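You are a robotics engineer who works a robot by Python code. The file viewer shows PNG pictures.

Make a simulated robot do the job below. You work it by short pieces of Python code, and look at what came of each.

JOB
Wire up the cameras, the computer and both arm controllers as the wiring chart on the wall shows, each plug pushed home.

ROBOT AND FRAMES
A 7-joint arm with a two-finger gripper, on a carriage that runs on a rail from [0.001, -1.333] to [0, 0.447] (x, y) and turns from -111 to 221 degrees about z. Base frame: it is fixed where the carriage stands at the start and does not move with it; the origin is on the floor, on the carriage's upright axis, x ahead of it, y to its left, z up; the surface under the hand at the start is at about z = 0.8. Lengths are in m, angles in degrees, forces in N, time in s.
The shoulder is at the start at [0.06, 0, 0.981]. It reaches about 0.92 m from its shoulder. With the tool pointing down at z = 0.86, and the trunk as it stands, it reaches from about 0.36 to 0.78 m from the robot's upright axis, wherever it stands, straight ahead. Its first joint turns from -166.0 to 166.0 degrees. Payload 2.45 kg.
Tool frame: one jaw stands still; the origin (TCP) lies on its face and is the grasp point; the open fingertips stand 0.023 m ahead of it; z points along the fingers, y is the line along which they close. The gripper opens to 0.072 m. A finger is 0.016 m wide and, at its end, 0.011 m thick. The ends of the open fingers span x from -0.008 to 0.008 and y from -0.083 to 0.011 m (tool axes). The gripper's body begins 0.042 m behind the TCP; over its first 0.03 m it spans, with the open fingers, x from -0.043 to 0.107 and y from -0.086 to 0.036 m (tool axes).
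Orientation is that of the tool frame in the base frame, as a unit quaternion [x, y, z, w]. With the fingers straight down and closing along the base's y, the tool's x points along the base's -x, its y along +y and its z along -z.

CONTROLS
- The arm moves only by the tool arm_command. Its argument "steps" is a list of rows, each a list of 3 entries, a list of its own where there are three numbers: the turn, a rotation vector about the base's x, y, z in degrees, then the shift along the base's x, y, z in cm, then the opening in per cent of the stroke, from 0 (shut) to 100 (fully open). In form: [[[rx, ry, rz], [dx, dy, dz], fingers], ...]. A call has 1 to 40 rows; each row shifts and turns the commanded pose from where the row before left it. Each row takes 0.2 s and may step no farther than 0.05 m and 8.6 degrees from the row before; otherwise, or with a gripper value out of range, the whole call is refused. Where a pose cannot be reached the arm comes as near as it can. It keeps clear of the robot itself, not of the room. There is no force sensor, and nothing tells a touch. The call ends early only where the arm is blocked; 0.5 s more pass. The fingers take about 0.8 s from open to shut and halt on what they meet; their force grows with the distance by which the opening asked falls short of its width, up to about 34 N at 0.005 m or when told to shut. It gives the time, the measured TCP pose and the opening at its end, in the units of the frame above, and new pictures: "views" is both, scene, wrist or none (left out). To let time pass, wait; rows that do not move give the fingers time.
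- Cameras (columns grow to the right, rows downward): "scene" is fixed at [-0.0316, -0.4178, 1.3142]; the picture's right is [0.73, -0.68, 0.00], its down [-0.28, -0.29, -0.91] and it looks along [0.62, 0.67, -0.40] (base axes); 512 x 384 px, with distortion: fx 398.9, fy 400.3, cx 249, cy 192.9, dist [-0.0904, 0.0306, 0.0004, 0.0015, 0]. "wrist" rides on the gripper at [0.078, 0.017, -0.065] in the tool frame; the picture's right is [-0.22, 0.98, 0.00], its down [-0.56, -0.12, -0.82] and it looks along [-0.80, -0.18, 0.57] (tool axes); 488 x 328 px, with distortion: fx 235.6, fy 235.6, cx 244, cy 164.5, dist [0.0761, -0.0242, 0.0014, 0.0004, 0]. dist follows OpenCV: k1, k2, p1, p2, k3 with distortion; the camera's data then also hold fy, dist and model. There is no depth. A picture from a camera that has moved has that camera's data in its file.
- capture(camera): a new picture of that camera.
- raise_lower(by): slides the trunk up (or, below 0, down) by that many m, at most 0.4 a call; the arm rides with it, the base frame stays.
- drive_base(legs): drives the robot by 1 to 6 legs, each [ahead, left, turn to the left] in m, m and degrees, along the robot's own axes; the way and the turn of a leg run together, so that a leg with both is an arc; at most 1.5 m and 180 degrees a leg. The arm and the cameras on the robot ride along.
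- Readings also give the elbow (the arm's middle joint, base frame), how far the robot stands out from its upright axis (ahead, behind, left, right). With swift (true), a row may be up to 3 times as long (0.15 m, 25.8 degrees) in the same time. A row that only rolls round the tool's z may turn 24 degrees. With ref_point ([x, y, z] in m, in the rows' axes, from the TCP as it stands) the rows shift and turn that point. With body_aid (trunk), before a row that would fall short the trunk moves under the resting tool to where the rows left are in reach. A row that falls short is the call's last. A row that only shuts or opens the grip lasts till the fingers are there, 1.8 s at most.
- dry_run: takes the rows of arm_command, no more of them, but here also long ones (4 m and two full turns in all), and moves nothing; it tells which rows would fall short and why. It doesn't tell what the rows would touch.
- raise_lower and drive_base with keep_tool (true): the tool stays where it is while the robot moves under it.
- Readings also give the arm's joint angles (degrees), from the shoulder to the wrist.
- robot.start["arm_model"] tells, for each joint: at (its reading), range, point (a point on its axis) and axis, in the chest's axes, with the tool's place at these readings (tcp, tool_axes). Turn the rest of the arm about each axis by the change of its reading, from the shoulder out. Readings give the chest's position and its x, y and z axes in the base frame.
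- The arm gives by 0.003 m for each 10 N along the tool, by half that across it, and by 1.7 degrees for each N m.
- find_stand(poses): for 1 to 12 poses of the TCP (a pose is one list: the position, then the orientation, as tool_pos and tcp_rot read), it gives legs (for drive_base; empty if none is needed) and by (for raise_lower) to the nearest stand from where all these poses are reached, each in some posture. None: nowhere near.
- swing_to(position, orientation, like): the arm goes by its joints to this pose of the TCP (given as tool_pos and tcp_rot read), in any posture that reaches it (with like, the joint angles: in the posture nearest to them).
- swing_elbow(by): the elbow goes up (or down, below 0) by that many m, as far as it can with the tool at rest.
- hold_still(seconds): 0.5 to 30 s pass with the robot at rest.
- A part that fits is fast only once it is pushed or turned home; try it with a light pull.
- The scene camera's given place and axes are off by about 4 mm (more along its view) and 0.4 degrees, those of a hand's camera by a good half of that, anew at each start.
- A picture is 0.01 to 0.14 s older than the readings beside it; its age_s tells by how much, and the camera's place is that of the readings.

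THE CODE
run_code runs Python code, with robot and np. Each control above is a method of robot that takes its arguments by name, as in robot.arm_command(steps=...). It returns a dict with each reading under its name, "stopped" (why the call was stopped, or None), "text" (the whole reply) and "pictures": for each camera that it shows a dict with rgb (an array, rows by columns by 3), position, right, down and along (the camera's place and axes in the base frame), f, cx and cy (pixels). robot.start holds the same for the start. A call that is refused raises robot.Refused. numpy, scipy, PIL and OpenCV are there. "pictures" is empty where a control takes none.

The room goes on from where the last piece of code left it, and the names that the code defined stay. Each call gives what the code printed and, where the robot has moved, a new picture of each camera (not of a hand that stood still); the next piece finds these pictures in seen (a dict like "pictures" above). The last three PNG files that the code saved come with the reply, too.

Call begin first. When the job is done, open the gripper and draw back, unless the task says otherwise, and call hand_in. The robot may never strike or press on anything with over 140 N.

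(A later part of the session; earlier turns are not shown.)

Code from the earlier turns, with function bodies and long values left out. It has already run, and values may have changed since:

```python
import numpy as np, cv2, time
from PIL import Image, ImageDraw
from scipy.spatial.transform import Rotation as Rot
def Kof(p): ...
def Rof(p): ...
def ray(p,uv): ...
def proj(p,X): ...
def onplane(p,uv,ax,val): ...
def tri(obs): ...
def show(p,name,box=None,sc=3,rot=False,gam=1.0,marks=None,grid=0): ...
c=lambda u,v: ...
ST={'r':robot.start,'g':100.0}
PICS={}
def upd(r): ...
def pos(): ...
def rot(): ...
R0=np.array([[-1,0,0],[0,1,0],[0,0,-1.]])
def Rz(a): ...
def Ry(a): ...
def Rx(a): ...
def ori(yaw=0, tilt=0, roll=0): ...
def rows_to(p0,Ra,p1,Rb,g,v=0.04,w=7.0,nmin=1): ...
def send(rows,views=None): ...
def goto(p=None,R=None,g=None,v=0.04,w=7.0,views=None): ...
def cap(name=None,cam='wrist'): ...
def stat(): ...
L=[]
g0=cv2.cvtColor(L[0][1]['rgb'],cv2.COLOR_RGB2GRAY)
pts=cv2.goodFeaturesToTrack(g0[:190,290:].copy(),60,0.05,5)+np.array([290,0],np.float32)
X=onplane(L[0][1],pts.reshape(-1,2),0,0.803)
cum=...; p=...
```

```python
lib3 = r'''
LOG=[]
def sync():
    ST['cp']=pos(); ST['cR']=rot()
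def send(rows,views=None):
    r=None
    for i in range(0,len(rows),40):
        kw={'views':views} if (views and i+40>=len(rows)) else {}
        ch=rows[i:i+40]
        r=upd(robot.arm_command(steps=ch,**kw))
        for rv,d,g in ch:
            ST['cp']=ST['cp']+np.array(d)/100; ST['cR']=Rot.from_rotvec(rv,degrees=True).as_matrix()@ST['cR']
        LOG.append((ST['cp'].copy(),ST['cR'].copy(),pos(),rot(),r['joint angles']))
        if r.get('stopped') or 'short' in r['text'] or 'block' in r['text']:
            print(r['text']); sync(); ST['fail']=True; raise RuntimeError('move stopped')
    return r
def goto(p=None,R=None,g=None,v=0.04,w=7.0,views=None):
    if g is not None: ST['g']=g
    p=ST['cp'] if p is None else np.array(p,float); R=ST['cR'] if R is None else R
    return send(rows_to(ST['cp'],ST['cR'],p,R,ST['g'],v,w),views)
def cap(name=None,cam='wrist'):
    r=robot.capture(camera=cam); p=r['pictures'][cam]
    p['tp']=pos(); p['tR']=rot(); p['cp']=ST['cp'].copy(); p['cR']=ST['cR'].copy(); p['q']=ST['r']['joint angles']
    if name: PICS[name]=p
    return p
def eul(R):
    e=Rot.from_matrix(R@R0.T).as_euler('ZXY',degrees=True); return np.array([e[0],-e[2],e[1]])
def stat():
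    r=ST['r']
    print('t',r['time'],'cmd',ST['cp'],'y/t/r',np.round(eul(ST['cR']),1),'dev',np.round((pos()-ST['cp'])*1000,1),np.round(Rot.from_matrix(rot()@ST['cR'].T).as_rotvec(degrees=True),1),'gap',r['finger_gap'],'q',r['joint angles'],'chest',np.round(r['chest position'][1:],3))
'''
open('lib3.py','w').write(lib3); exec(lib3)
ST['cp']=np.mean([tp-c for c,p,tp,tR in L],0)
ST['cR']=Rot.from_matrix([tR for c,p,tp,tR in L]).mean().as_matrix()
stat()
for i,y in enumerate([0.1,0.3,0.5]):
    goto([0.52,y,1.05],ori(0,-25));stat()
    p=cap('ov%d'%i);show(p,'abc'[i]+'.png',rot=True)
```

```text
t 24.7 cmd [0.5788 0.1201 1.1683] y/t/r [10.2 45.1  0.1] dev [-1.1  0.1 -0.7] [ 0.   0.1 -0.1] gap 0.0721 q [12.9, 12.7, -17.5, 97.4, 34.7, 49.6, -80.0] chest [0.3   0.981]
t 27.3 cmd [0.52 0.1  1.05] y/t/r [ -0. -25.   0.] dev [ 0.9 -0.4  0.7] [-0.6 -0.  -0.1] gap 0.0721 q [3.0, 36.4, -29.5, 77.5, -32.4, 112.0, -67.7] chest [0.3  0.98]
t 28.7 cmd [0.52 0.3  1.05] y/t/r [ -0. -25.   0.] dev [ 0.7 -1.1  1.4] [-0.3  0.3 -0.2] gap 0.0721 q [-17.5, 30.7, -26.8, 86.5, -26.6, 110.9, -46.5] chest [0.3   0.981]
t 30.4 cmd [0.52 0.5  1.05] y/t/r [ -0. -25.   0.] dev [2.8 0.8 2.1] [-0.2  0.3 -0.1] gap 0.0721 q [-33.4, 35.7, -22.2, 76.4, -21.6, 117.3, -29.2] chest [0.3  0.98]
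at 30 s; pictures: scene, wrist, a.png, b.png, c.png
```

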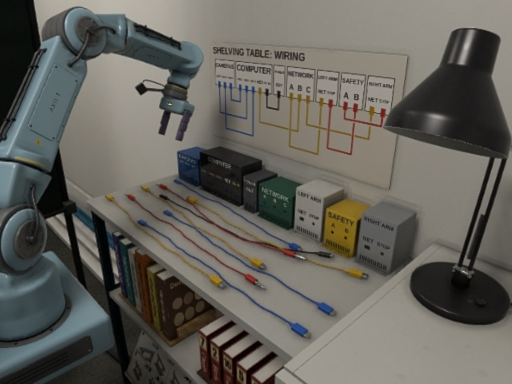

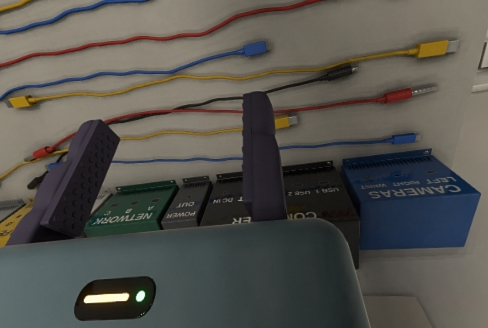

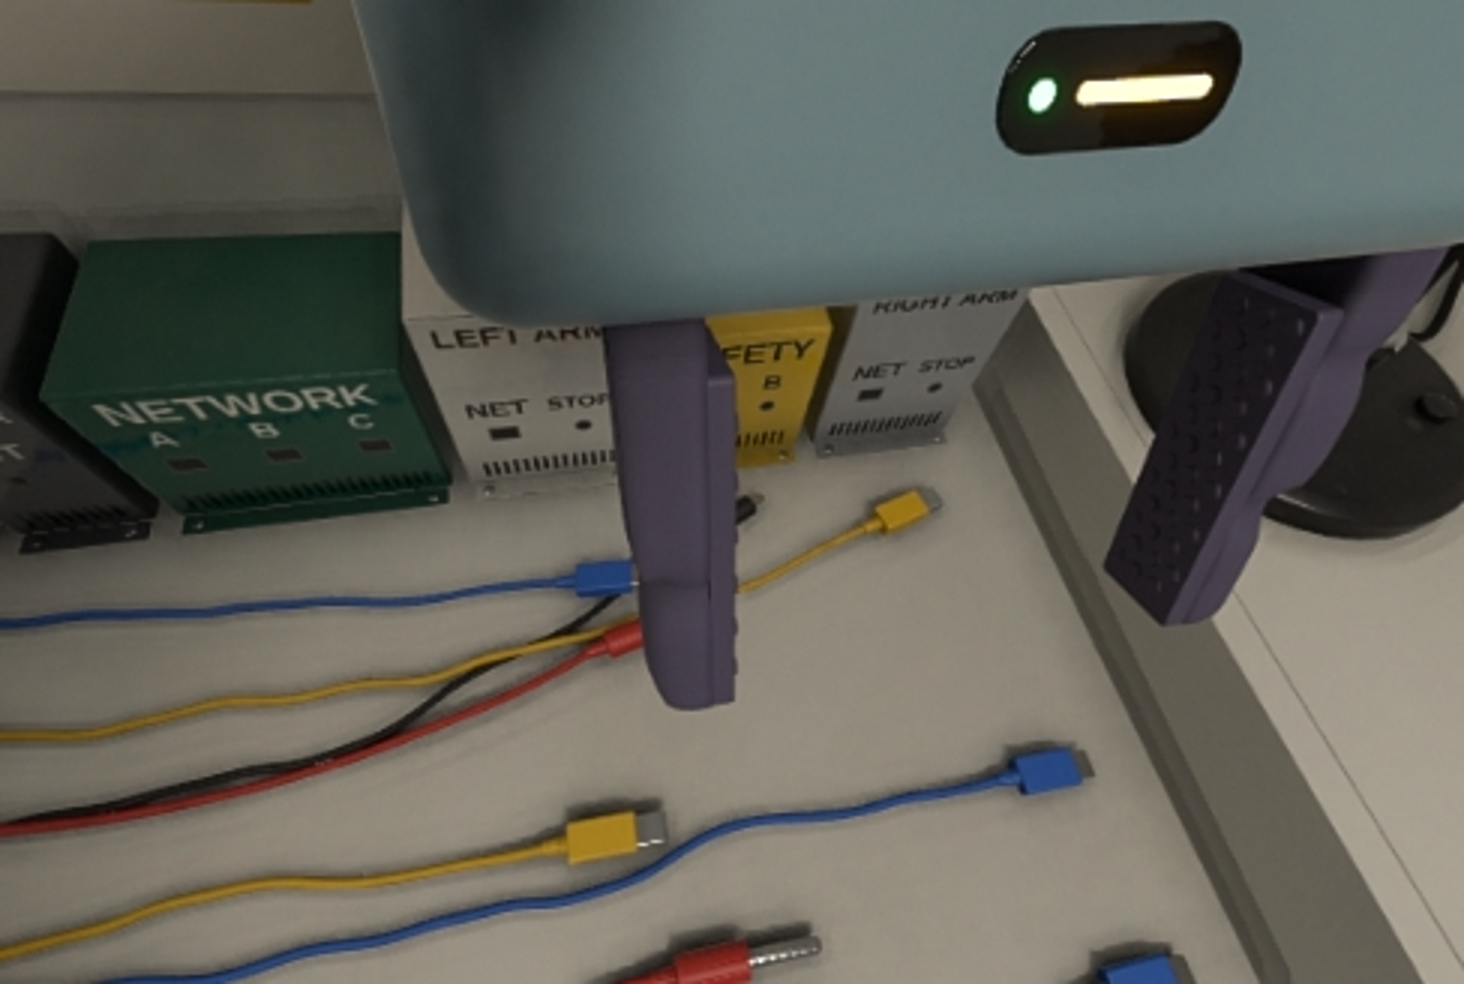

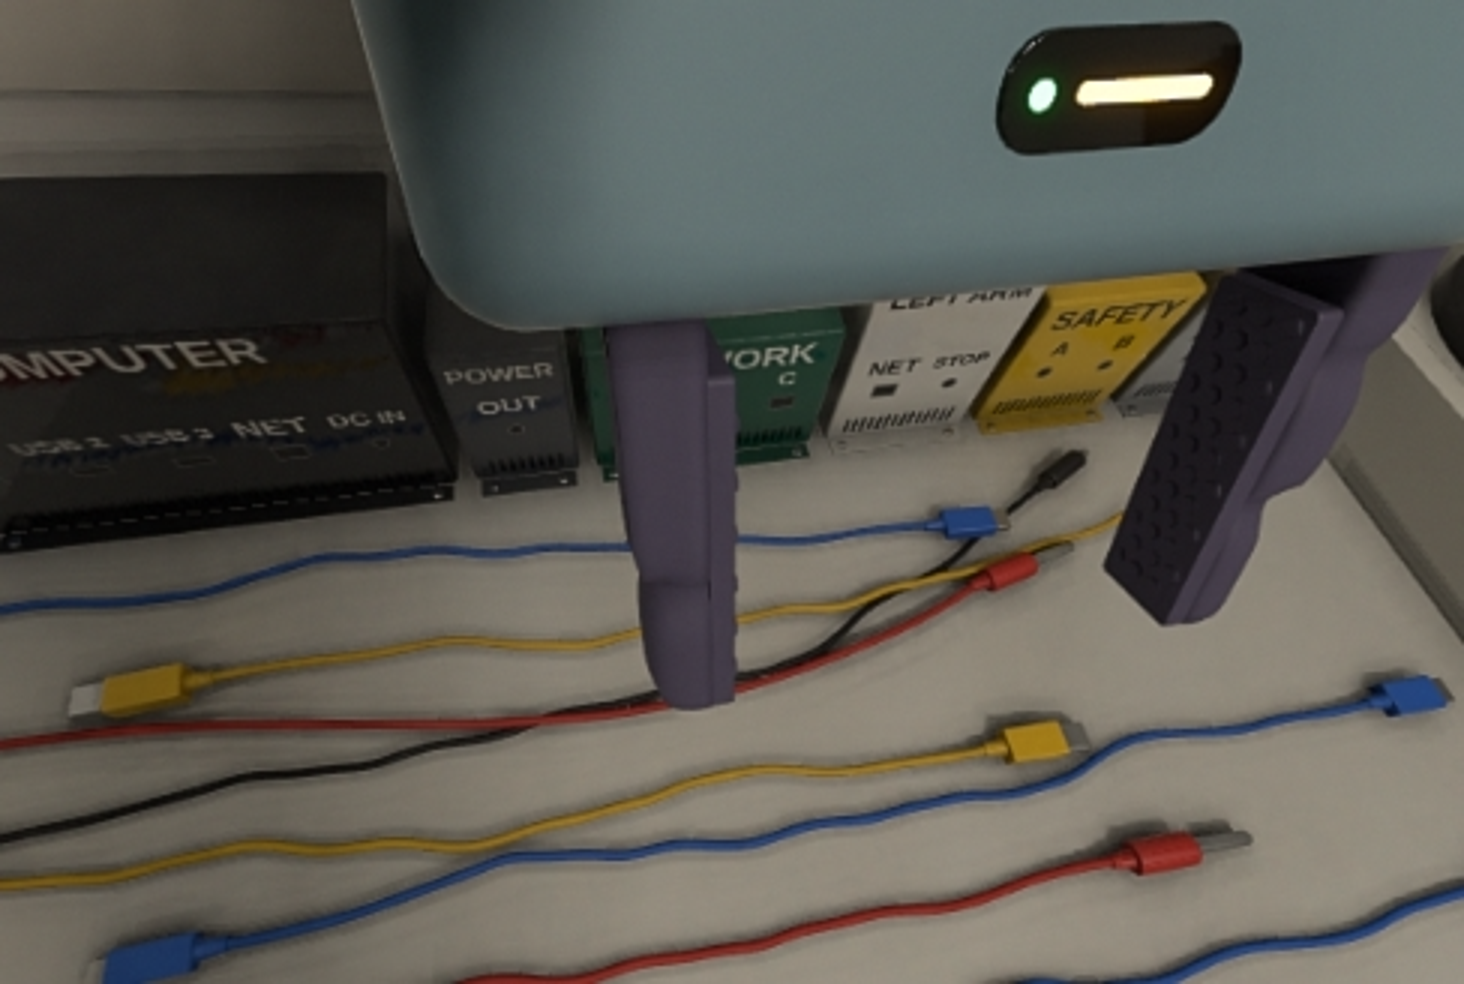

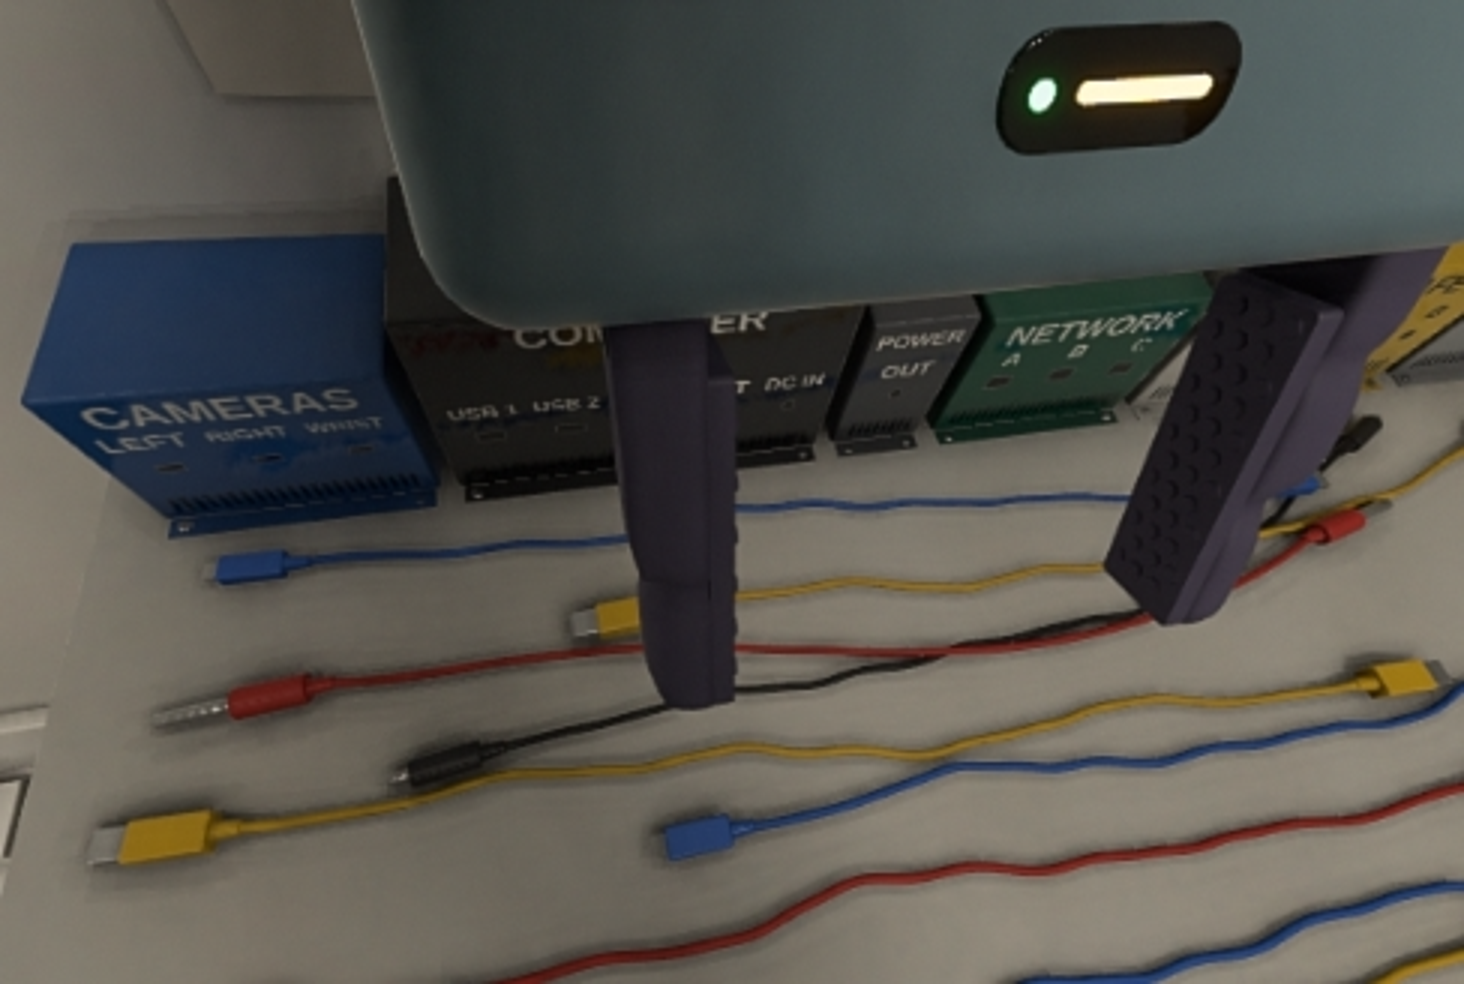

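```python
for i,y in enumerate([0.55,0.3,0.05]):
    goto([0.42,y,1.05],ori(0,-25));stat()
    p=cap('ov%d'%(i+3))
p=cap('s2','scene')
lib4=r'''
def gmask(p=None,closed=False):
    m=np.full((328,488),255,np.uint8)
    cv2.fillPoly(m,[np.array([[0,240],[8,230],[40,175],[78,118],[102,114],[125,138],[86,232],[240,215],[238,90],[268,86],[280,130],[292,213],[330,213],[352,232],[376,328],[0,328]])],0)
    return m
def warp(p,org,ex,ey,w,h,res,mask=None,interp=cv2.INTER_CUBIC):
    a,b=np.meshgrid(np.arange(w)*res,np.arange(h)*res)
    X=np.array(org)+a[...,None]*np.array(ex)+b[...,None]*np.array(ey)
    Xc=(X-p['position'])@Rof(p); z=np.maximum(Xc[...,2],1e-4)
    x=Xc[...,0]/z;y=Xc[...,1]/z;r2=x*x+y*y;k1,k2,p1,p2,k3=p['dist']
    f=1+k1*r2+k2*r2*r2
    u=(x*f+2*p1*x*y+p2*(r2+2*x*x))*p['f']+p['cx']; v=(y*f+p1*(r2+2*y*y)+2*p2*x*y)*p.get('fy',p['f'])+p['cy']
    H,W=p['rgb'].shape[:2]
    ok=(Xc[...,2]>0.01)&(r2<2.0)&(u>=0)&(u<=W-1)&(v>=0)&(v<=H-1)
    u=np.where(ok,u,-10).astype(np.float32);v=np.where(ok,v,-10).astype(np.float32)
    im=cv2.remap(p['rgb'],u,v,interp)
    if mask is not None: ok&=cv2.remap(mask,u,v,cv2.INTER_NEAREST)>0
    return im,ok,np.linalg.norm(X-p['position'],axis=2)
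def top(ps,x0,x1,y0,y1,z,res=0.0007,name='a.png',grid=0.05,marks=None,gam=0.8,mask=True):
    w=int((y1-y0)/res);h=int((x1-x0)/res)
    out=np.zeros((h,w,3),np.uint8);best=np.full((h,w),9.)
    for p in ps:
        im,ok,d=warp(p,[x1,y1,z],[0,-1,0],[-1,0,0],w,h,res,(gmask() if mask is True else mask) if p['rgb'].shape[0]==328 else None)
        d=d**2/abs(p['position'][2]-z)
        s=ok&(d<best);out[s]=im[s];best[s]=d[s]
    I=Image.fromarray((255*(out/255.)**gam).astype(np.uint8));D=ImageDraw.Draw(I)
    f=lambda x,y:((y1-y)/res,(x1-x)/res)
    if grid:
        xs=np.arange(np.ceil(x0/grid),x1/grid)*grid; ys=np.arange(np.ceil(y0/grid),y1/grid)*grid
        for x in xs: D.text((2,f(x,0)[1]-5),'%.3f'%x,fill=(255,0,255))
        for y in ys: D.text((f(0,y)[0]-12,2),'%.3f'%y,fill=(255,0,255))
        for x in xs:
            for y in ys:
                u,v=f(x,y);D.ellipse([u-1,v-1,u+1,v+1],fill=(255,0,255))
    for m in (marks or []):
        m=np.array(m,float)
        if m.ndim==1:
            u,v=f(m[0],m[1]);D.line([u-5,v,u+5,v],fill=(0,255,0));D.line([u,v-5,u,v+5],fill=(0,255,0))
        else: D.line([f(q[0],q[1]) for q in m],fill=(0,255,0))
    if name: I.save(name)
    return I
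'''
open('lib4.py','w').write(lib4); exec(lib4)
top([PICS['ov%d'%i] for i in range(6)],0.35,0.82,-0.2,0.85,0.793)
```

```text
t 31.5 cmd [0.42 0.55 1.05] y/t/r [ -0. -25.   0.] dev [3.4 1.2 0.6] [-0.2  0.2 -0.3] gap 0.0721 q [-46.5, 26.0, -23.8, 93.6, -13.4, 104.9, -15.4] chest [0.3  0.98]
t 33.4 cmd [0.42 0.3  1.05] y/t/r [ -0. -25.   0.] dev [-0.7 -0.1  3.3] [-0.1  0.3 -0.1] gap 0.0721 q [-26.2, 17.8, -32.6, 107.5, -24.2, 99.6, -40.0] chest [0.3  0.98]
t 35.3 cmd [0.42 0.05 1.05] y/t/r [ -0. -25.   0.] dev [3.3 1.7 0.6] [-0.1  0.3 -0.1] gap 0.0721 q [2.9, 28.7, -38.4, 93.8, -29.5, 99.5, -71.5] chest [0.3  0.98]
at 35 s; pictures: scene, wrist, a.png
```

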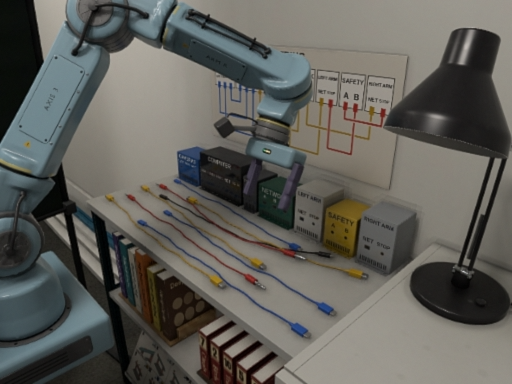

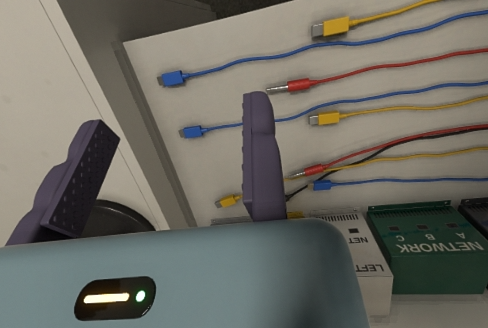

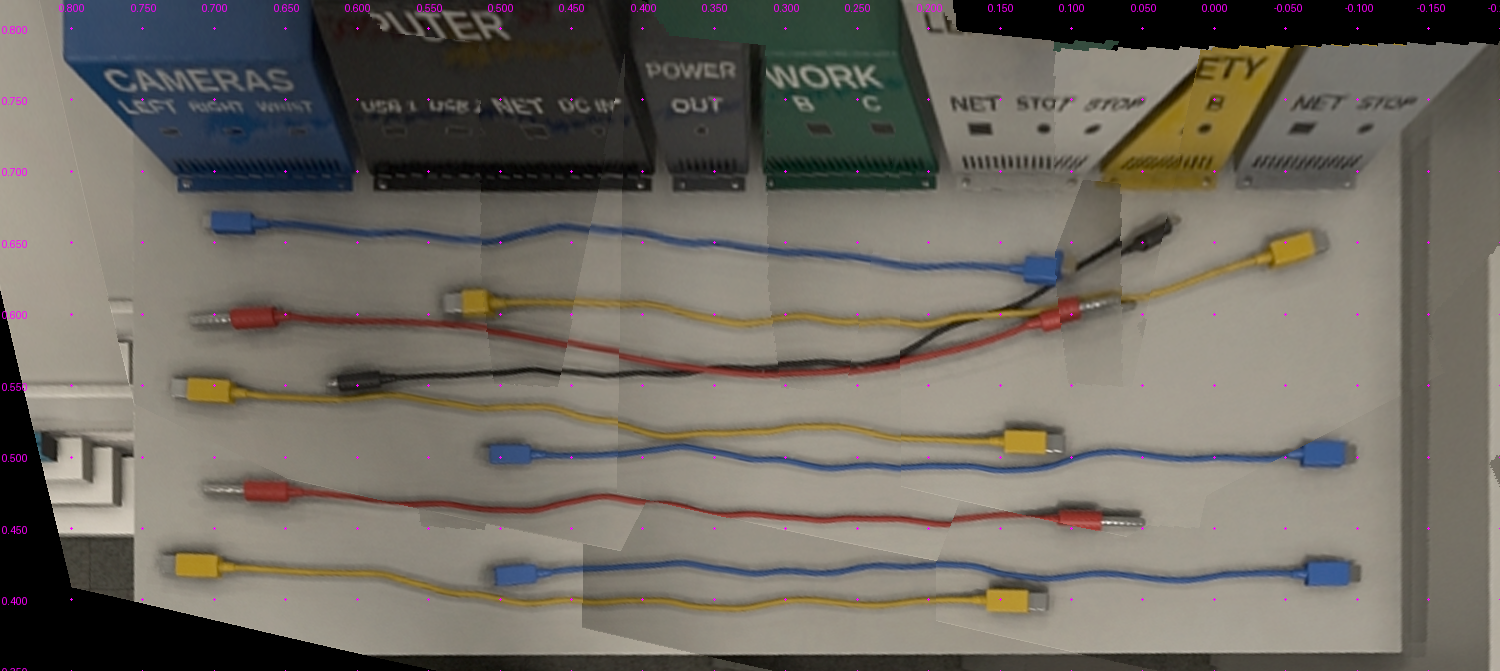

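```python
def boxlines(x0,x1,y0,y1,z0,z1):
    P=lambda a,b,c:[(x0,x1)[a],(y0,y1)[b],(z0,z1)[c]]
    return [np.array([P(0,0,0),P(1,0,0),P(1,1,0),P(0,1,0),P(0,0,0),P(0,0,1),P(1,0,1),P(1,1,1),P(0,1,1),P(0,0,1)]),np.array([P(1,0,0),P(1,0,1)]),np.array([P(1,1,0),P(1,1,1)]),np.array([P(0,1,0),P(0,1,1)])]
def circ(r,z,cx=0,cy=0): 
    t=np.linspace(0,2*np.pi,30);return np.c_[cx+r*np.cos(t),cy+r*np.sin(t),0*t+z]
p=PICS['s2']
Ls=boxlines(-.025,.025,-.086,.036,-.072,-.042)+boxlines(-.008,.008,0,.011,-.042,.023)+boxlines(-.008,.008,-.083,-.072,-.042,.023)+[circ(.043,-.072),circ(.043,-.11),circ(.06,-.18)]+boxlines(.07,.107,0.0,.036,-.095,-.05)
show(p,'a.png',box=(190,40,330,220),sc=6,marks=[proj(p,l@p['tR'].T+p['tp']) for l in Ls])
p=PICS['s1']
show(p,'b.png',box=(210,20,350,140),sc=7,marks=[proj(p,l@rot_.T+p['tp']) for rot_ in [p['tR']] for l in Ls])
# front-plane rectification
def front(ps,y0,y1,z0,z1,x,res=0.0005,mask=True):
    w=int((y1-y0)/res);h=int((z1-z0)/res)
    out=np.zeros((h,w,3),np.uint8);best=np.full((h,w),9.)
    for p in ps:
        im,ok,d=warp(p,[x,y1,z1],[0,-1,0],[0,0,-1],w,h,res,(gmask() if mask is True else mask) if p['rgb'].shape[0]==328 else None)
        d=d**2/abs(p['position'][0]-x)
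        s=ok&(d<best);out[s]=im[s];best[s]=d[s]
    return out
o=front([PICS[k] for k in ['w0','w1','w2']],-0.15,0.78,0.78,0.95,0.70,0.000625)
I=Image.fromarray(o);D=ImageDraw.Draw(I)
for z in np.arange(0.8,0.95,0.02): D.text((0,(0.95-z)/0.000625-5),'-%.2f'%z,fill=(255,0,255))
for y in np.arange(-0.1,0.78,0.05): D.text(((0.78-y)/0.000625,0),'|%.2f'%y,fill=(255,0,255))
I.save('c.png')
```

```text
at 35 s; pictures: a.png, b.png, c.png
```

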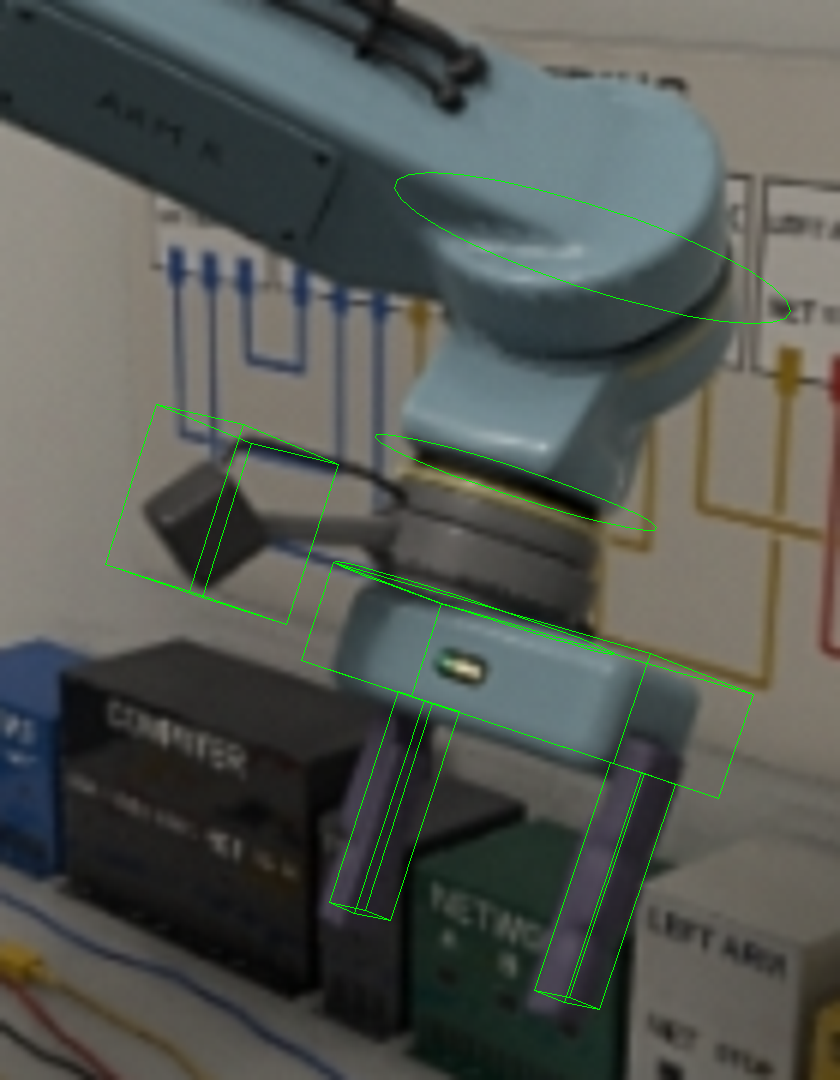

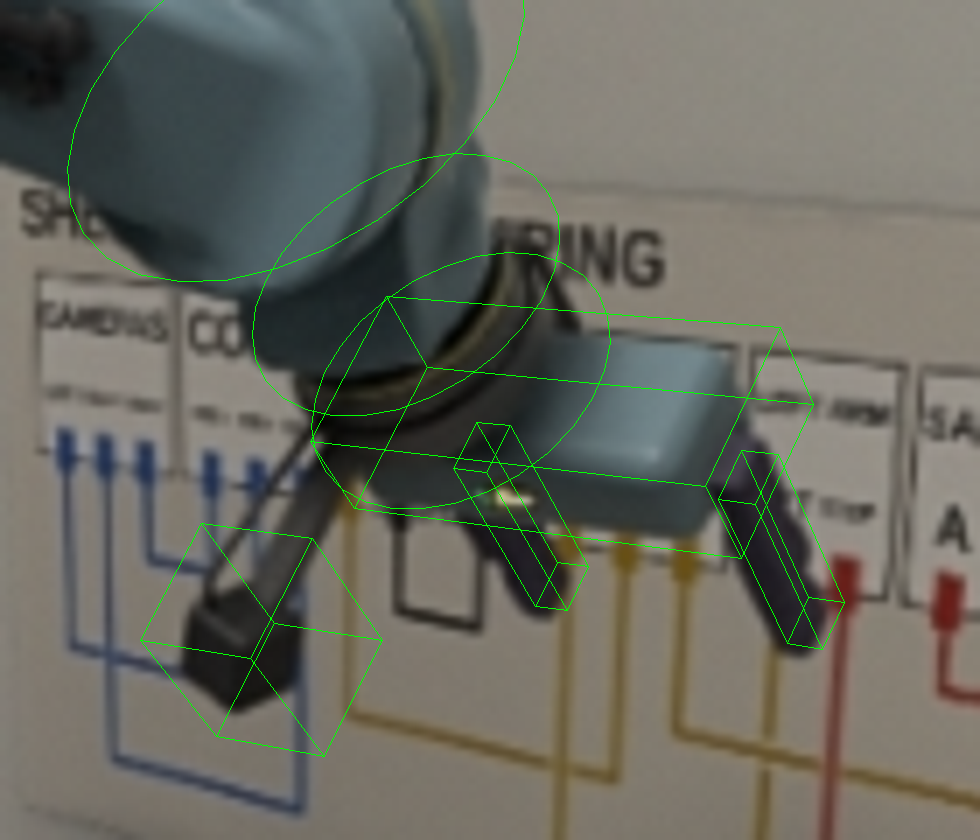

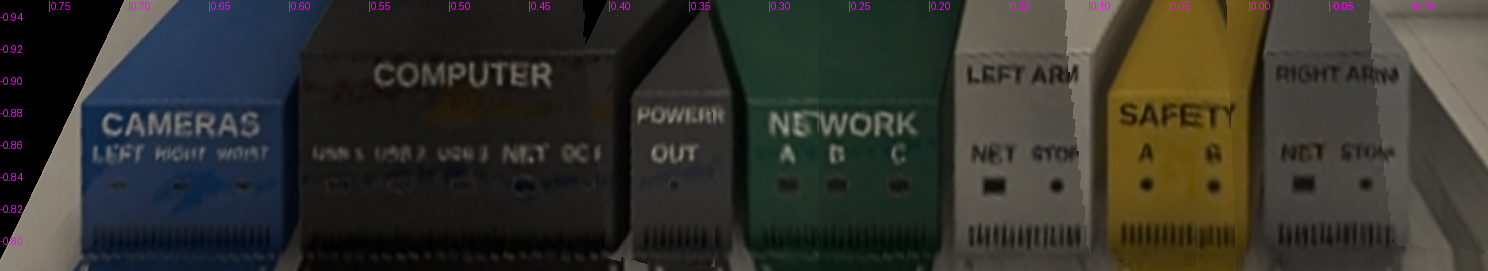

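```python
lib5=r'''
def _boxpts(x0,x1,y0,y1,z0,z1,n=(3,5,3)):
    return np.array(np.meshgrid(np.linspace(x0,x1,n[0]),np.linspace(y0,y1,n[1]),np.linspace(z0,z1,n[2]))).reshape(3,-1).T
def _cyl(r,zs):
    t=np.linspace(0,2*np.pi,24,endpoint=False)
    return np.vstack([np.c_[r*np.cos(t),r*np.sin(t),0*t+z] for z in zs])
def gparts(gap):
    return {'finger':np.vstack([_boxpts(-.008,.008,0,.012,-.042,.023,(2,2,6)),_boxpts(-.008,.008,-gap-.012,-gap,-.042,.023,(2,2,6))]),
     'body':_boxpts(-.026,.026,-.086,.036,-.075,-.042,(3,9,3)),'flange':_cyl(.043,[-.065,-.08,-.1,-.12]),
     'wrist':np.vstack([_cyl(.055,[-.135]),_cyl(.07,[-.16,-.19,-.22])]),
     'cam':_boxpts(.07,.107,0,.036,-.095,-.052,(3,3,3))}
ENV={'shelf':(0.36,0.82,-0.135,0.76,0.7,0.80),'wall':(0.80,1,-1,1.5,0,2),
 'cam':(0.688,0.8,0.605,0.735,0.7,0.89),'comp':(0.688,0.8,0.39,0.6,0.7,0.922),'pow':(0.688,0.8,0.19,0.39,0.7,0.895),
 'la':(0.688,0.8,0.095,0.19,0.7,0.922),'saf':(0.688,0.8,0,0.095,0.7,0.895),'ra':(0.688,0.8,-0.1,0,0.7,0.922),
 'desk':(0.1,0.82,-1,-0.125,0.5,0.865),'lampbase':(0.55,0.75,-0.36,-0.17,0.8,0.9),'lamp':(0.4,0.8,-0.4,-0.17,1.0,1.4)}
def clear(p,R,gap=0.072,skip=()):
    out=[]
    for gn,P in gparts(gap).items():
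        X=P@R.T+p
        for en,b in ENV.items():
            if (gn,en) in skip: continue
            lo=np.array(b[0::2]);hi=np.array(b[1::2])
            d=np.maximum(lo-X,X-hi); dd=np.where((d>0).any(1),np.linalg.norm(np.maximum(d,0),axis=1),d.max(1))
            out.append((round(float(dd.min()),4),gn,en))
    out.sort(); return out
def pathclear(p0,Ra,p1,Rb,gap=0.072,skip=(),n=12):
    rv=Rot.from_matrix(Rb@Ra.T).as_rotvec()
    return min(clear(p0+(np.array(p1)-p0)*t,Rot.from_rotvec(rv*t).as_matrix()@Ra,gap,skip)[0] for t in np.linspace(0,1,n)[1:])
def go(p=None,R=None,g=None,v=0.04,w=7.0,m=0.004,skip=()):
    p=ST['cp'] if p is None else np.array(p,float); R=ST['cR'] if R is None else R
    gap=max(ST['r']['finger_gap'],(ST['g'] if g is None else g)*0.00072)
    c=pathclear(ST['cp'],ST['cR'],p,R,gap,skip)
    if c[0]<m: raise RuntimeError('too close %s'%(c,))
    return goto(p,R,g,v,w)
'''
open('lib5.py','w').write(lib5); exec(lib5)
views=[]
ys=np.arange(0.0,0.74,0.052)
yw=[-10,15,-20,20,0,-25,20,-10,25,-15,10,-20,20,0,15]
tl=[10,20,25,5,25,10,20,0,15,25,10,20,5,25,15]
rl=[0,0,10,-10,0,-12,12,0,-10,10,0,-10,10,0,0]
for y,a,t,r_ in zip(ys,yw,tl,rl):
    pp=np.array([0.61,y,0.875]);R=ori(a,t,r_);views.append((pp,R));print(pp,clear(pp,R)[0])
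rows=[];pc,Rc=ST['cp'],ST['cR']
for pp,R in [(np.array([0.55,0.05,0.95]),ori(0,10))]+views:
    rows+=[[Rot.from_matrix(R@Rc.T).as_rotvec(degrees=True).tolist(),((pp-pc)*100).tolist(),100]];pc,Rc=pp,R
print(robot.dry_run(steps=rows[:8])['text'])
```

```text
[0.61  0.    0.875] (0.0402, 'finger', 'desk')
[0.61  0.052 0.875] (0.0414, 'finger', 'ra')
[0.61  0.104 0.875] (0.0366, 'finger', 'shelf')
[0.61  0.156 0.875] (0.033, 'body', 'la')
[0.61  0.208 0.875] (0.0508, 'finger', 'shelf')
[0.61  0.26  0.875] (0.0459, 'body', 'pow')
[0.61  0.312 0.875] (0.0337, 'finger', 'shelf')
[0.61  0.364 0.875] (0.0432, 'flange', 'comp')
[0.61  0.416 0.875] (0.0292, 'finger', 'pow')
[0.61  0.468 0.875] (0.0366, 'finger', 'shelf')
[0.61  0.52  0.875] (0.045, 'body', 'comp')
[0.61  0.572 0.875] (0.0489, 'finger', 'shelf')
[0.61  0.624 0.875] (0.0255, 'body', 'comp')
[0.61  0.676 0.875] (0.0508, 'finger', 'shelf')
[0.61  0.728 0.875] (0.043, 'finger', 'cam')
every row is in reach
at 35 s; pictures: scene, wrist
```

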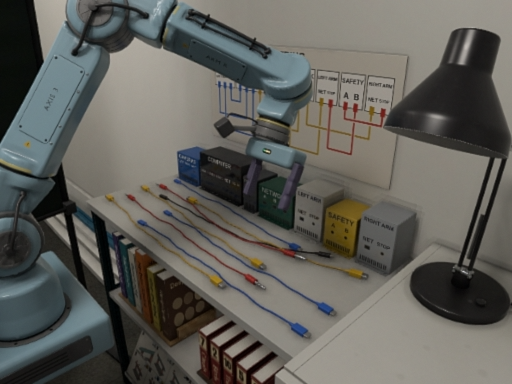

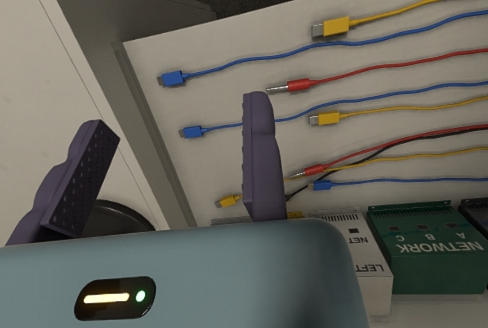

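```python
go([0.55,0.05,0.95],ori(0,10))
for i,(pp,R) in enumerate(views):
    go(pp,R); upd(robot.hold_still(seconds=0.5)); stat(); cap('f%d'%i)
def sheet(ims,cols,name):
    w,h=ims[0].size;rows=(len(ims)+cols-1)//cols
    S_=Image.new('RGB',(w*cols,h*rows))
    for i,I in enumerate(ims): S_.paste(I,((i%cols)*w,(i//cols)*h))
    S_.save(name)
sheet([show(PICS['f%d'%i],None,sc=1,rot=True,gam=0.8) for i in range(15)],3,'a.png')
```

```text
t 38.4 cmd [0.61  0.    0.875] y/t/r [-10.  10.   0.] dev [2.2 1.3 1.8] [-0.1  0.1 -0.3] gap 0.0721 q [12.9, 50.0, -28.5, 82.6, 20.7, 54.5, -58.2] chest [0.3   0.981]
t 40.8 cmd [0.61  0.052 0.875] y/t/r [15. 20.  0.] dev [ 3.5 -2.   1.7] [-0.5  0.1 -0.4] gap 0.0721 q [20.8, 43.6, -11.3, 92.7, 27.8, 40.5, -83.2] chest [0.3   0.981]
t 43.0 cmd [0.61  0.104 0.875] y/t/r [-20.  25.  10.] dev [ 2.8 -0.4  0.5] [-0.2  0.3 -0.1] gap 0.0721 q [12.4, 39.6, -14.5, 104.1, 52.4, 25.1, -58.3] chest [0.3   0.981]
t 45.2 cmd [0.61  0.156 0.875] y/t/r [ 20.   5. -10.] dev [ 3.2 -1.9  1.1] [-0.5  0.   0. ] gap 0.0721 q [-5.7, 43.4, -28.1, 97.0, 12.6, 40.8, -62.8] chest [0.3   0.981]
t 47.2 cmd [0.61  0.208 0.875] y/t/r [-0. 25.  0.] dev [ 0.5 -0.6 -1. ] [-0.3 -0.1 -0.2] gap 0.0721 q [2.9, 36.5, -10.9, 109.9, 45.1, 16.0, -60.0] chest [0.299 0.981]
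t 49.2 cmd [0.61  0.26  0.875] y/t/r [-25.  10. -12.] dev [0.1 0.  2.2] [-0.1  0.3 -0.1] gap 0.0721 q [-32.0, 51.2, -50.0, 97.3, 19.3, 50.7, -16.2] chest [0.299 0.982]
t 51.9 cmd [0.61  0.312 0.875] y/t/r [20. 20. 12.] dev [ 1.7  1.2 -0.2] [-0.3 -0.1 -0.3] gap 0.0721 q [0.0, 38.3, -6.5, 104.9, 37.6, 36.3, -71.1] chest [0.299 0.982]
t 54.2 cmd [0.61  0.364 0.875] y/t/r [-10.   0.   0.] dev [1.9 0.5 0.2] [-0.1  0.2  0.1] gap 0.0721 q [-28.4, 46.4, -34.6, 93.1, 15.9, 59.6, -24.4] chest [0.298 0.98 ]
t 56.3 cmd [0.61  0.416 0.875] y/t/r [ 25.  15. -10.] dev [ 1.2 -0.7  1.8] [-0.3  0.  -0. ] gap 0.0721 q [-32.1, 40.4, -25.8, 103.5, 16.8, 27.6, -39.5] chest [0.298 0.98 ]
t 58.8 cmd [0.61  0.468 0.875] y/t/r [-15.  25.  10.] dev [0.7 1.3 0.4] [-0.4  0.3 -0.2] gap 0.0721 q [-39.4, 40.9, -28.9, 106.8, 45.5, 16.9, -12.1] chest [0.3  0.98]
t 61.5 cmd [0.61  0.52  0.875] y/t/r [10. 10.  0.] dev [ 1.8 -1.  -0.5] [-0.5  0.  -0. ] gap 0.0721 q [-41.7, 46.6, -30.7, 91.2, 18.5, 47.0, -23.4] chest [0.3  0.98]
t 63.4 cmd [0.61  0.572 0.875] y/t/r [-20.  20. -10.] dev [0.5 1.7 2.3] [-0.3  0.1  0.1] gap 0.0721 q [-60.5, 58.9, -52.0, 82.6, 13.1, 56.8, 14.2] chest [0.3  0.98]
t 65.7 cmd [0.61  0.624 0.875] y/t/r [20.  5. 10.] dev [1.8 0.3 1.6] [-0.2  0.3  0. ] gap 0.0721 q [-40.1, 51.9, -22.6, 75.8, 17.1, 62.5, -30.1] chest [0.299 0.982]
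t 67.5 cmd [0.61  0.676 0.875] y/t/r [ 0. 25.  0.] dev [2.4 1.5 2.1] [-0.3  0.  -0.1] gap 0.0721 q [-61.5, 56.7, -42.7, 80.1, 22.4, 40.7, 5.9] chest [0.299 0.982]
t 68.9 cmd [0.61  0.728 0.875] y/t/r [15. 15.  0.] dev [ 1.3 -0.6  2. ] [-0.   0.3 -0.2] gap 0.0721 q [-55.3, 59.6, -34.9, 64.6, 15.4, 58.8, -9.0] chest [0.299 0.982]
at 69 s; pictures: scene, wrist, a.png
```

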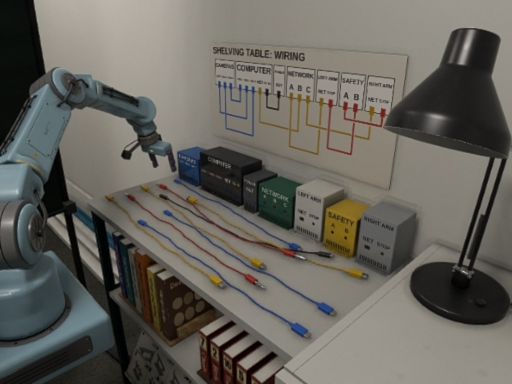

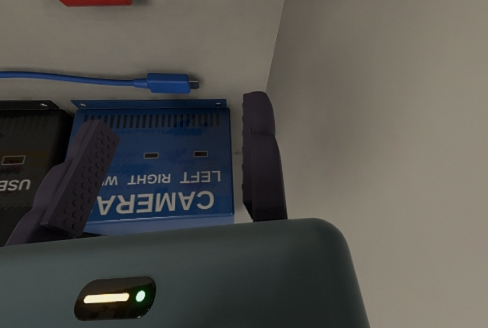

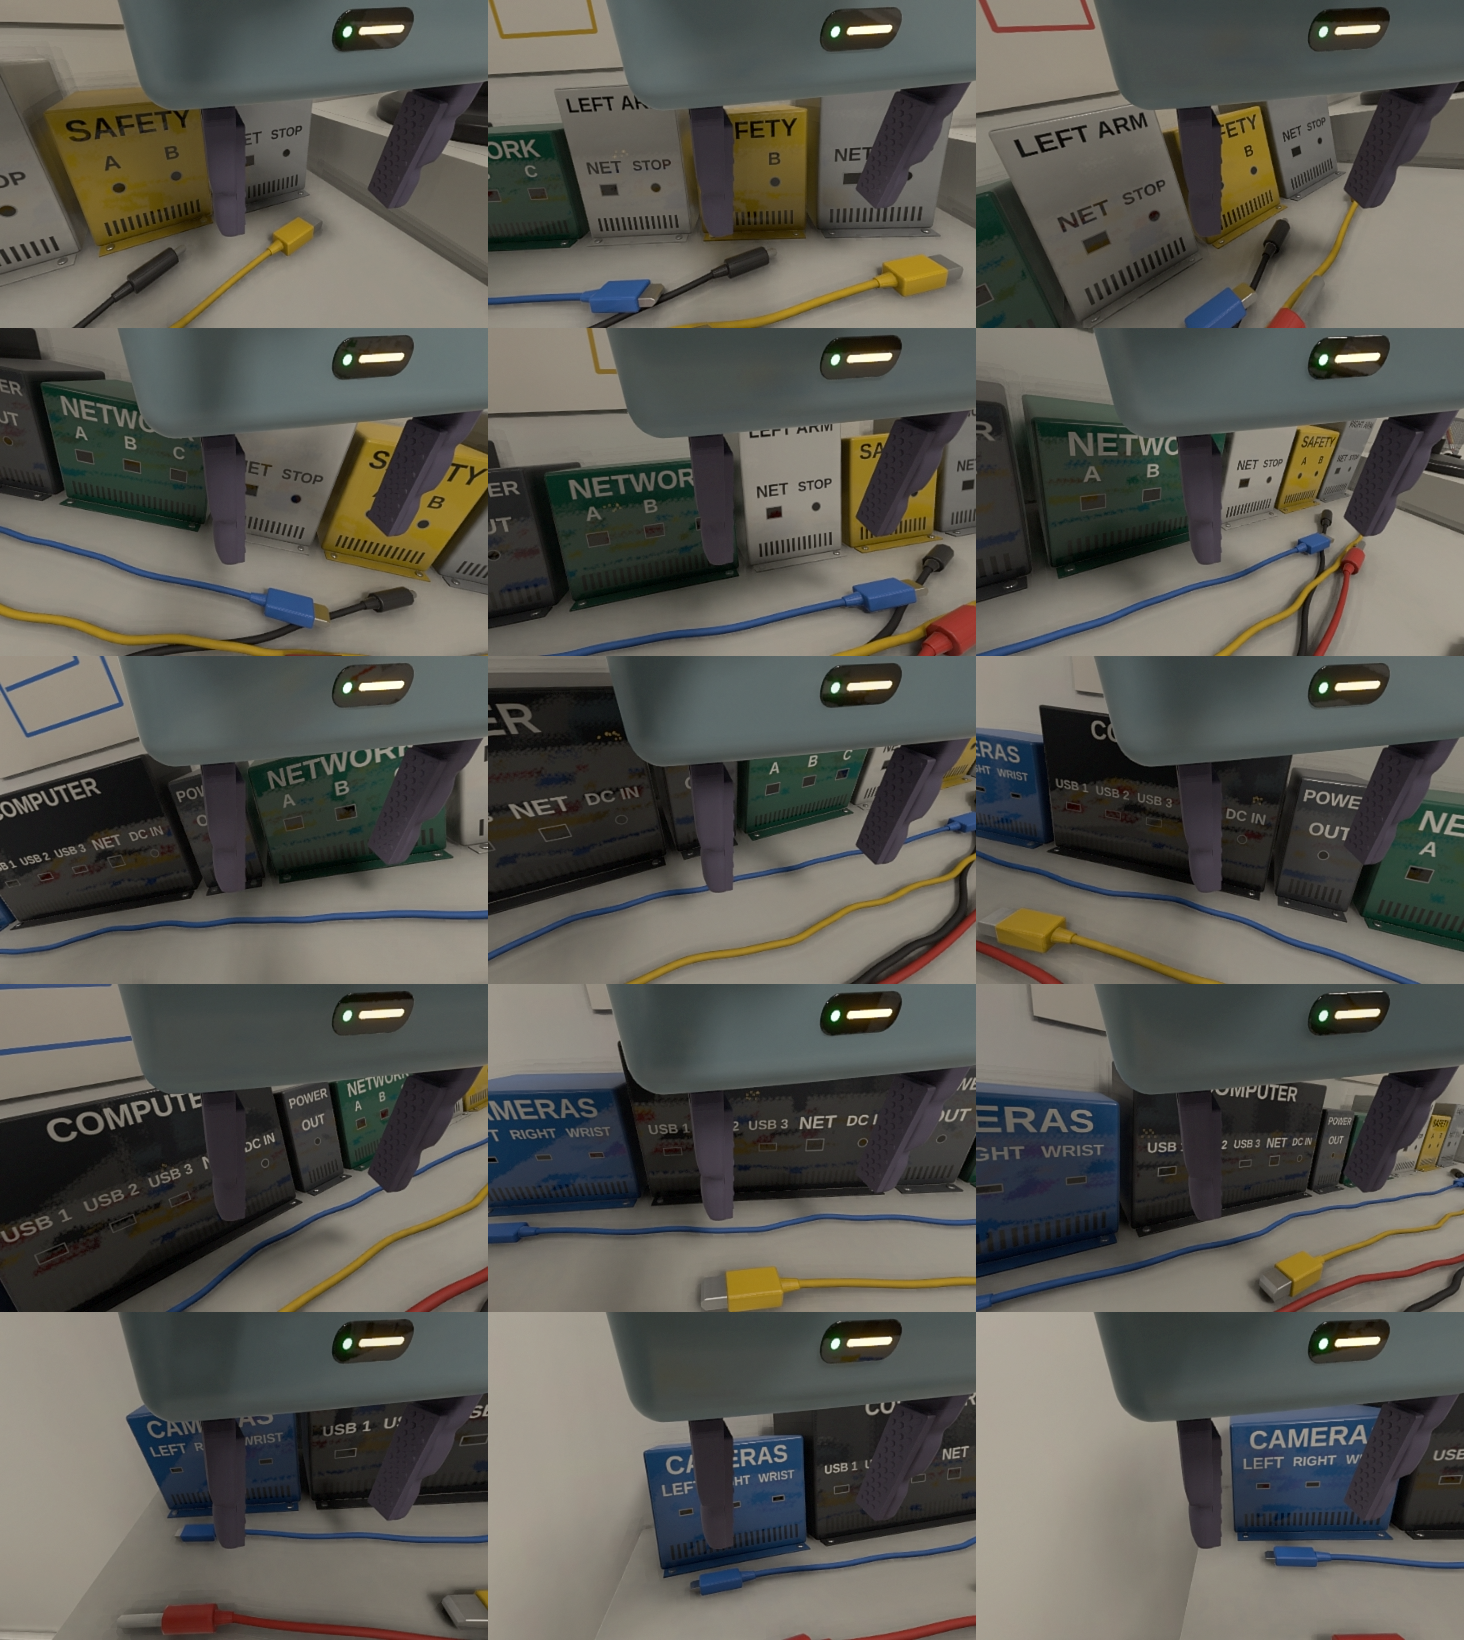

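```python
dev=np.mean([PICS['f%d'%i]['tp']-PICS['f%d'%i]['cp'] for i in range(15)],0)
devR=Rot.from_matrix([PICS['f%d'%i]['tR']@PICS['f%d'%i]['cR'].T for i in range(15)]).mean()
print(dev,devR.as_rotvec(degrees=True))
ks=['f%d'%i for i in range(15)]+['ov%d'%i for i in range(6)]
tc=np.mean([PICS[k]['tR'].T@(PICS[k]['position']-PICS[k]['tp']) for k in ks]+[tR.T@(p['position']-tp) for c,p,tp,tR in L],0)
Rc=Rot.from_matrix([PICS[k]['tR'].T@Rof(PICS[k]) for k in ks]+[tR.T@Rof(p) for c,p,tp,tR in L]).mean().as_matrix()
print(tc,Rc)
GM=gmask()
def hp(im,s1=1.0,s2=6):
    g=cv2.cvtColor(im,cv2.COLOR_RGB2GRAY).astype(np.float32)
    return cv2.GaussianBlur(g,(0,0),s1)-cv2.GaussianBlur(g,(0,0),s2)
for xf in np.arange(0.686,0.708,0.002):
    A=[];M=[]
    for i in range(15):
        im,ok,d=warp(PICS['f%d'%i],[xf,0.74,0.92],[0,-1,0],[0,0,-1],1700,160,0.0005,GM)
        ok=cv2.erode(ok.astype(np.uint8),np.ones((15,15)))>0
        A.append(hp(im,2,10)*(ok&(d<0.3)));M.append(ok)
    A=np.array(A);print(round(xf,3),((A.sum(0)**2).sum()-(A**2).sum())/(A**2).sum())
```

```text
[0.0017 0.     0.0011] [-0.2817  0.125  -0.1069]
[ 0.0778  0.0179 -0.0643] [[-0.2182 -0.5603 -0.799 ]
 [ 0.9759 -0.1244 -0.1792]
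 [ 0.001  -0.8189  0.574 ]]
0.686 0.358318
0.688 0.48043528
0.69 0.6627882
0.692 1.0308559
0.694 1.4735647
0.696 1.3848505
0.698 1.0155237
0.7 0.727423
0.702 0.54637265
0.704 0.41224974
0.706 0.3509838
at 69 s; pictures: none, as the robot has not moved
```

```python
from scipy.optimize import least_squares
from scipy.sparse import lil_matrix
lib6=r'''
TC=np.array([0.0778,0.0179,-0.0643])
def toolest(p):
    # fuse the two independent noisy readings (tool and camera) into one tool pose
    Rt=Rot.from_matrix([p['tR'],Rof(p)@RC.T]).mean().as_matrix()
    return (p['tp']+(p['position']-Rt@TC))/2,Rt
def withpose(p,pos_,R_):
    q=dict(p);q['position']=np.array(pos_);q['right'],q['down'],q['along']=R_.T;return q
def camfrom(p,tp,tR,he=None):
    he=HE if he is None else he
    return withpose(p,tp+tR@(TC+he[:3]),tR@RC@Rot.from_rotvec(he[3:6]).as_matrix())
def fproj(p,X):
    Xc=(X-p['position'])@np.array([p['right'],p['down'],p['along']]).T
    x=Xc[...,0]/Xc[...,2];y=Xc[...,1]/Xc[...,2];r2=x*x+y*y;k1,k2,p1,p2,k3=p['dist']
    f=1+k1*r2+k2*r2*r2
    return np.stack([(x*f+2*p1*x*y+p2*(r2+2*x*x))*p['f']+p['cx'],(y*f+p1*(r2+2*y*y)+2*p2*x*y)*p.get('fy',p['f'])+p['cy']],-1)
def hp(im,s1=1.0,s2=6):
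    g=cv2.cvtColor(im,cv2.COLOR_RGB2GRAY).astype(np.float32)
    return cv2.GaussianBlur(g,(0,0),s1)-cv2.GaussianBlur(g,(0,0),s2)
def ncc(big,tpl):
    r=cv2.matchTemplate(big,tpl,cv2.TM_CCOEFF_NORMED);_,mx,_,(u,v)=cv2.minMaxLoc(r)
    if u in(0,r.shape[1]-1) or v in(0,r.shape[0]-1): return 0,0,0
    du=(r[v,u-1]-r[v,u+1])/(2*(r[v,u-1]-2*mx+r[v,u+1])+1e-12);dv=(r[v-1,u]-r[v+1,u])/(2*(r[v-1,u]-2*mx+r[v+1,u])+1e-12)
    return mx,u+du-(r.shape[1]-1)/2,v+dv-(r.shape[0]-1)/2
def patch(p,X,hw,hh,res,mask):
    return warp(p,[X[0],X[1]+hw*res,X[2]+hh*res],[0,-1,0],[0,0,-1],2*hw+1,2*hh+1,res,mask)
'''
open('lib6.py','w').write(lib6); exec(lib6)
RC=Rc.copy(); HE=np.zeros(6)
ST['cp']=ST['cp']+dev; ST['cR']=devR.as_matrix()@ST['cR']
SOCK0={'LEFT':0.703,'RIGHT':0.664,'WRIST':0.625,'USB1':0.567,'USB2':0.528,'USB3':0.489,'CNET':0.45,'DC':0.411,'OUT':0.358,'A':0.297,'B':0.258,'C':0.219,'LNET':0.16,'LSTOP':0.121,'SA':0.063,'SB':0.024,'RNET':-0.034,'RSTOP':-0.073}
def mosaic(cams,xf,y0=-0.11,y1=0.74,z0=0.79,z1=0.93,res=0.0004,dmax=0.3):
    w=int((y1-y0)/res);h=int((z1-z0)/res);acc=np.zeros((h,w,3));W=np.zeros((h,w))
    for p in cams:
        im,ok,d=warp(p,[xf,y1,z1],[0,-1,0],[0,0,-1],w,h,res,GM)
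        wt=ok*(abs(p['position'][0]-xf)/d**2)**6*np.minimum(cv2.distanceTransform(ok.astype(np.uint8),cv2.DIST_L2,3)/10,1)
        acc+=im*wt[...,None];W+=wt
    return (acc/np.maximum(W,1e-9)[...,None]).astype(np.uint8)
o=mosaic([PICS['f%d'%i] for i in range(15)],0.695,res=0.0005)
o=(255*(o/255.)**0.7).astype(np.uint8)
I=Image.fromarray(o);D=ImageDraw.Draw(I)
for z in np.arange(0.8,0.93,0.02): D.text((0,(0.93-z)/0.0005-5),'-%.2f'%z,fill=(255,0,255))
for y in np.arange(-0.1,0.74,0.05): D.text(((0.74-y)/0.0005,0),'|%.2f'%y,fill=(255,0,255))
I.save('a.png')
```

```text
at 69 s; pictures: a.png
```

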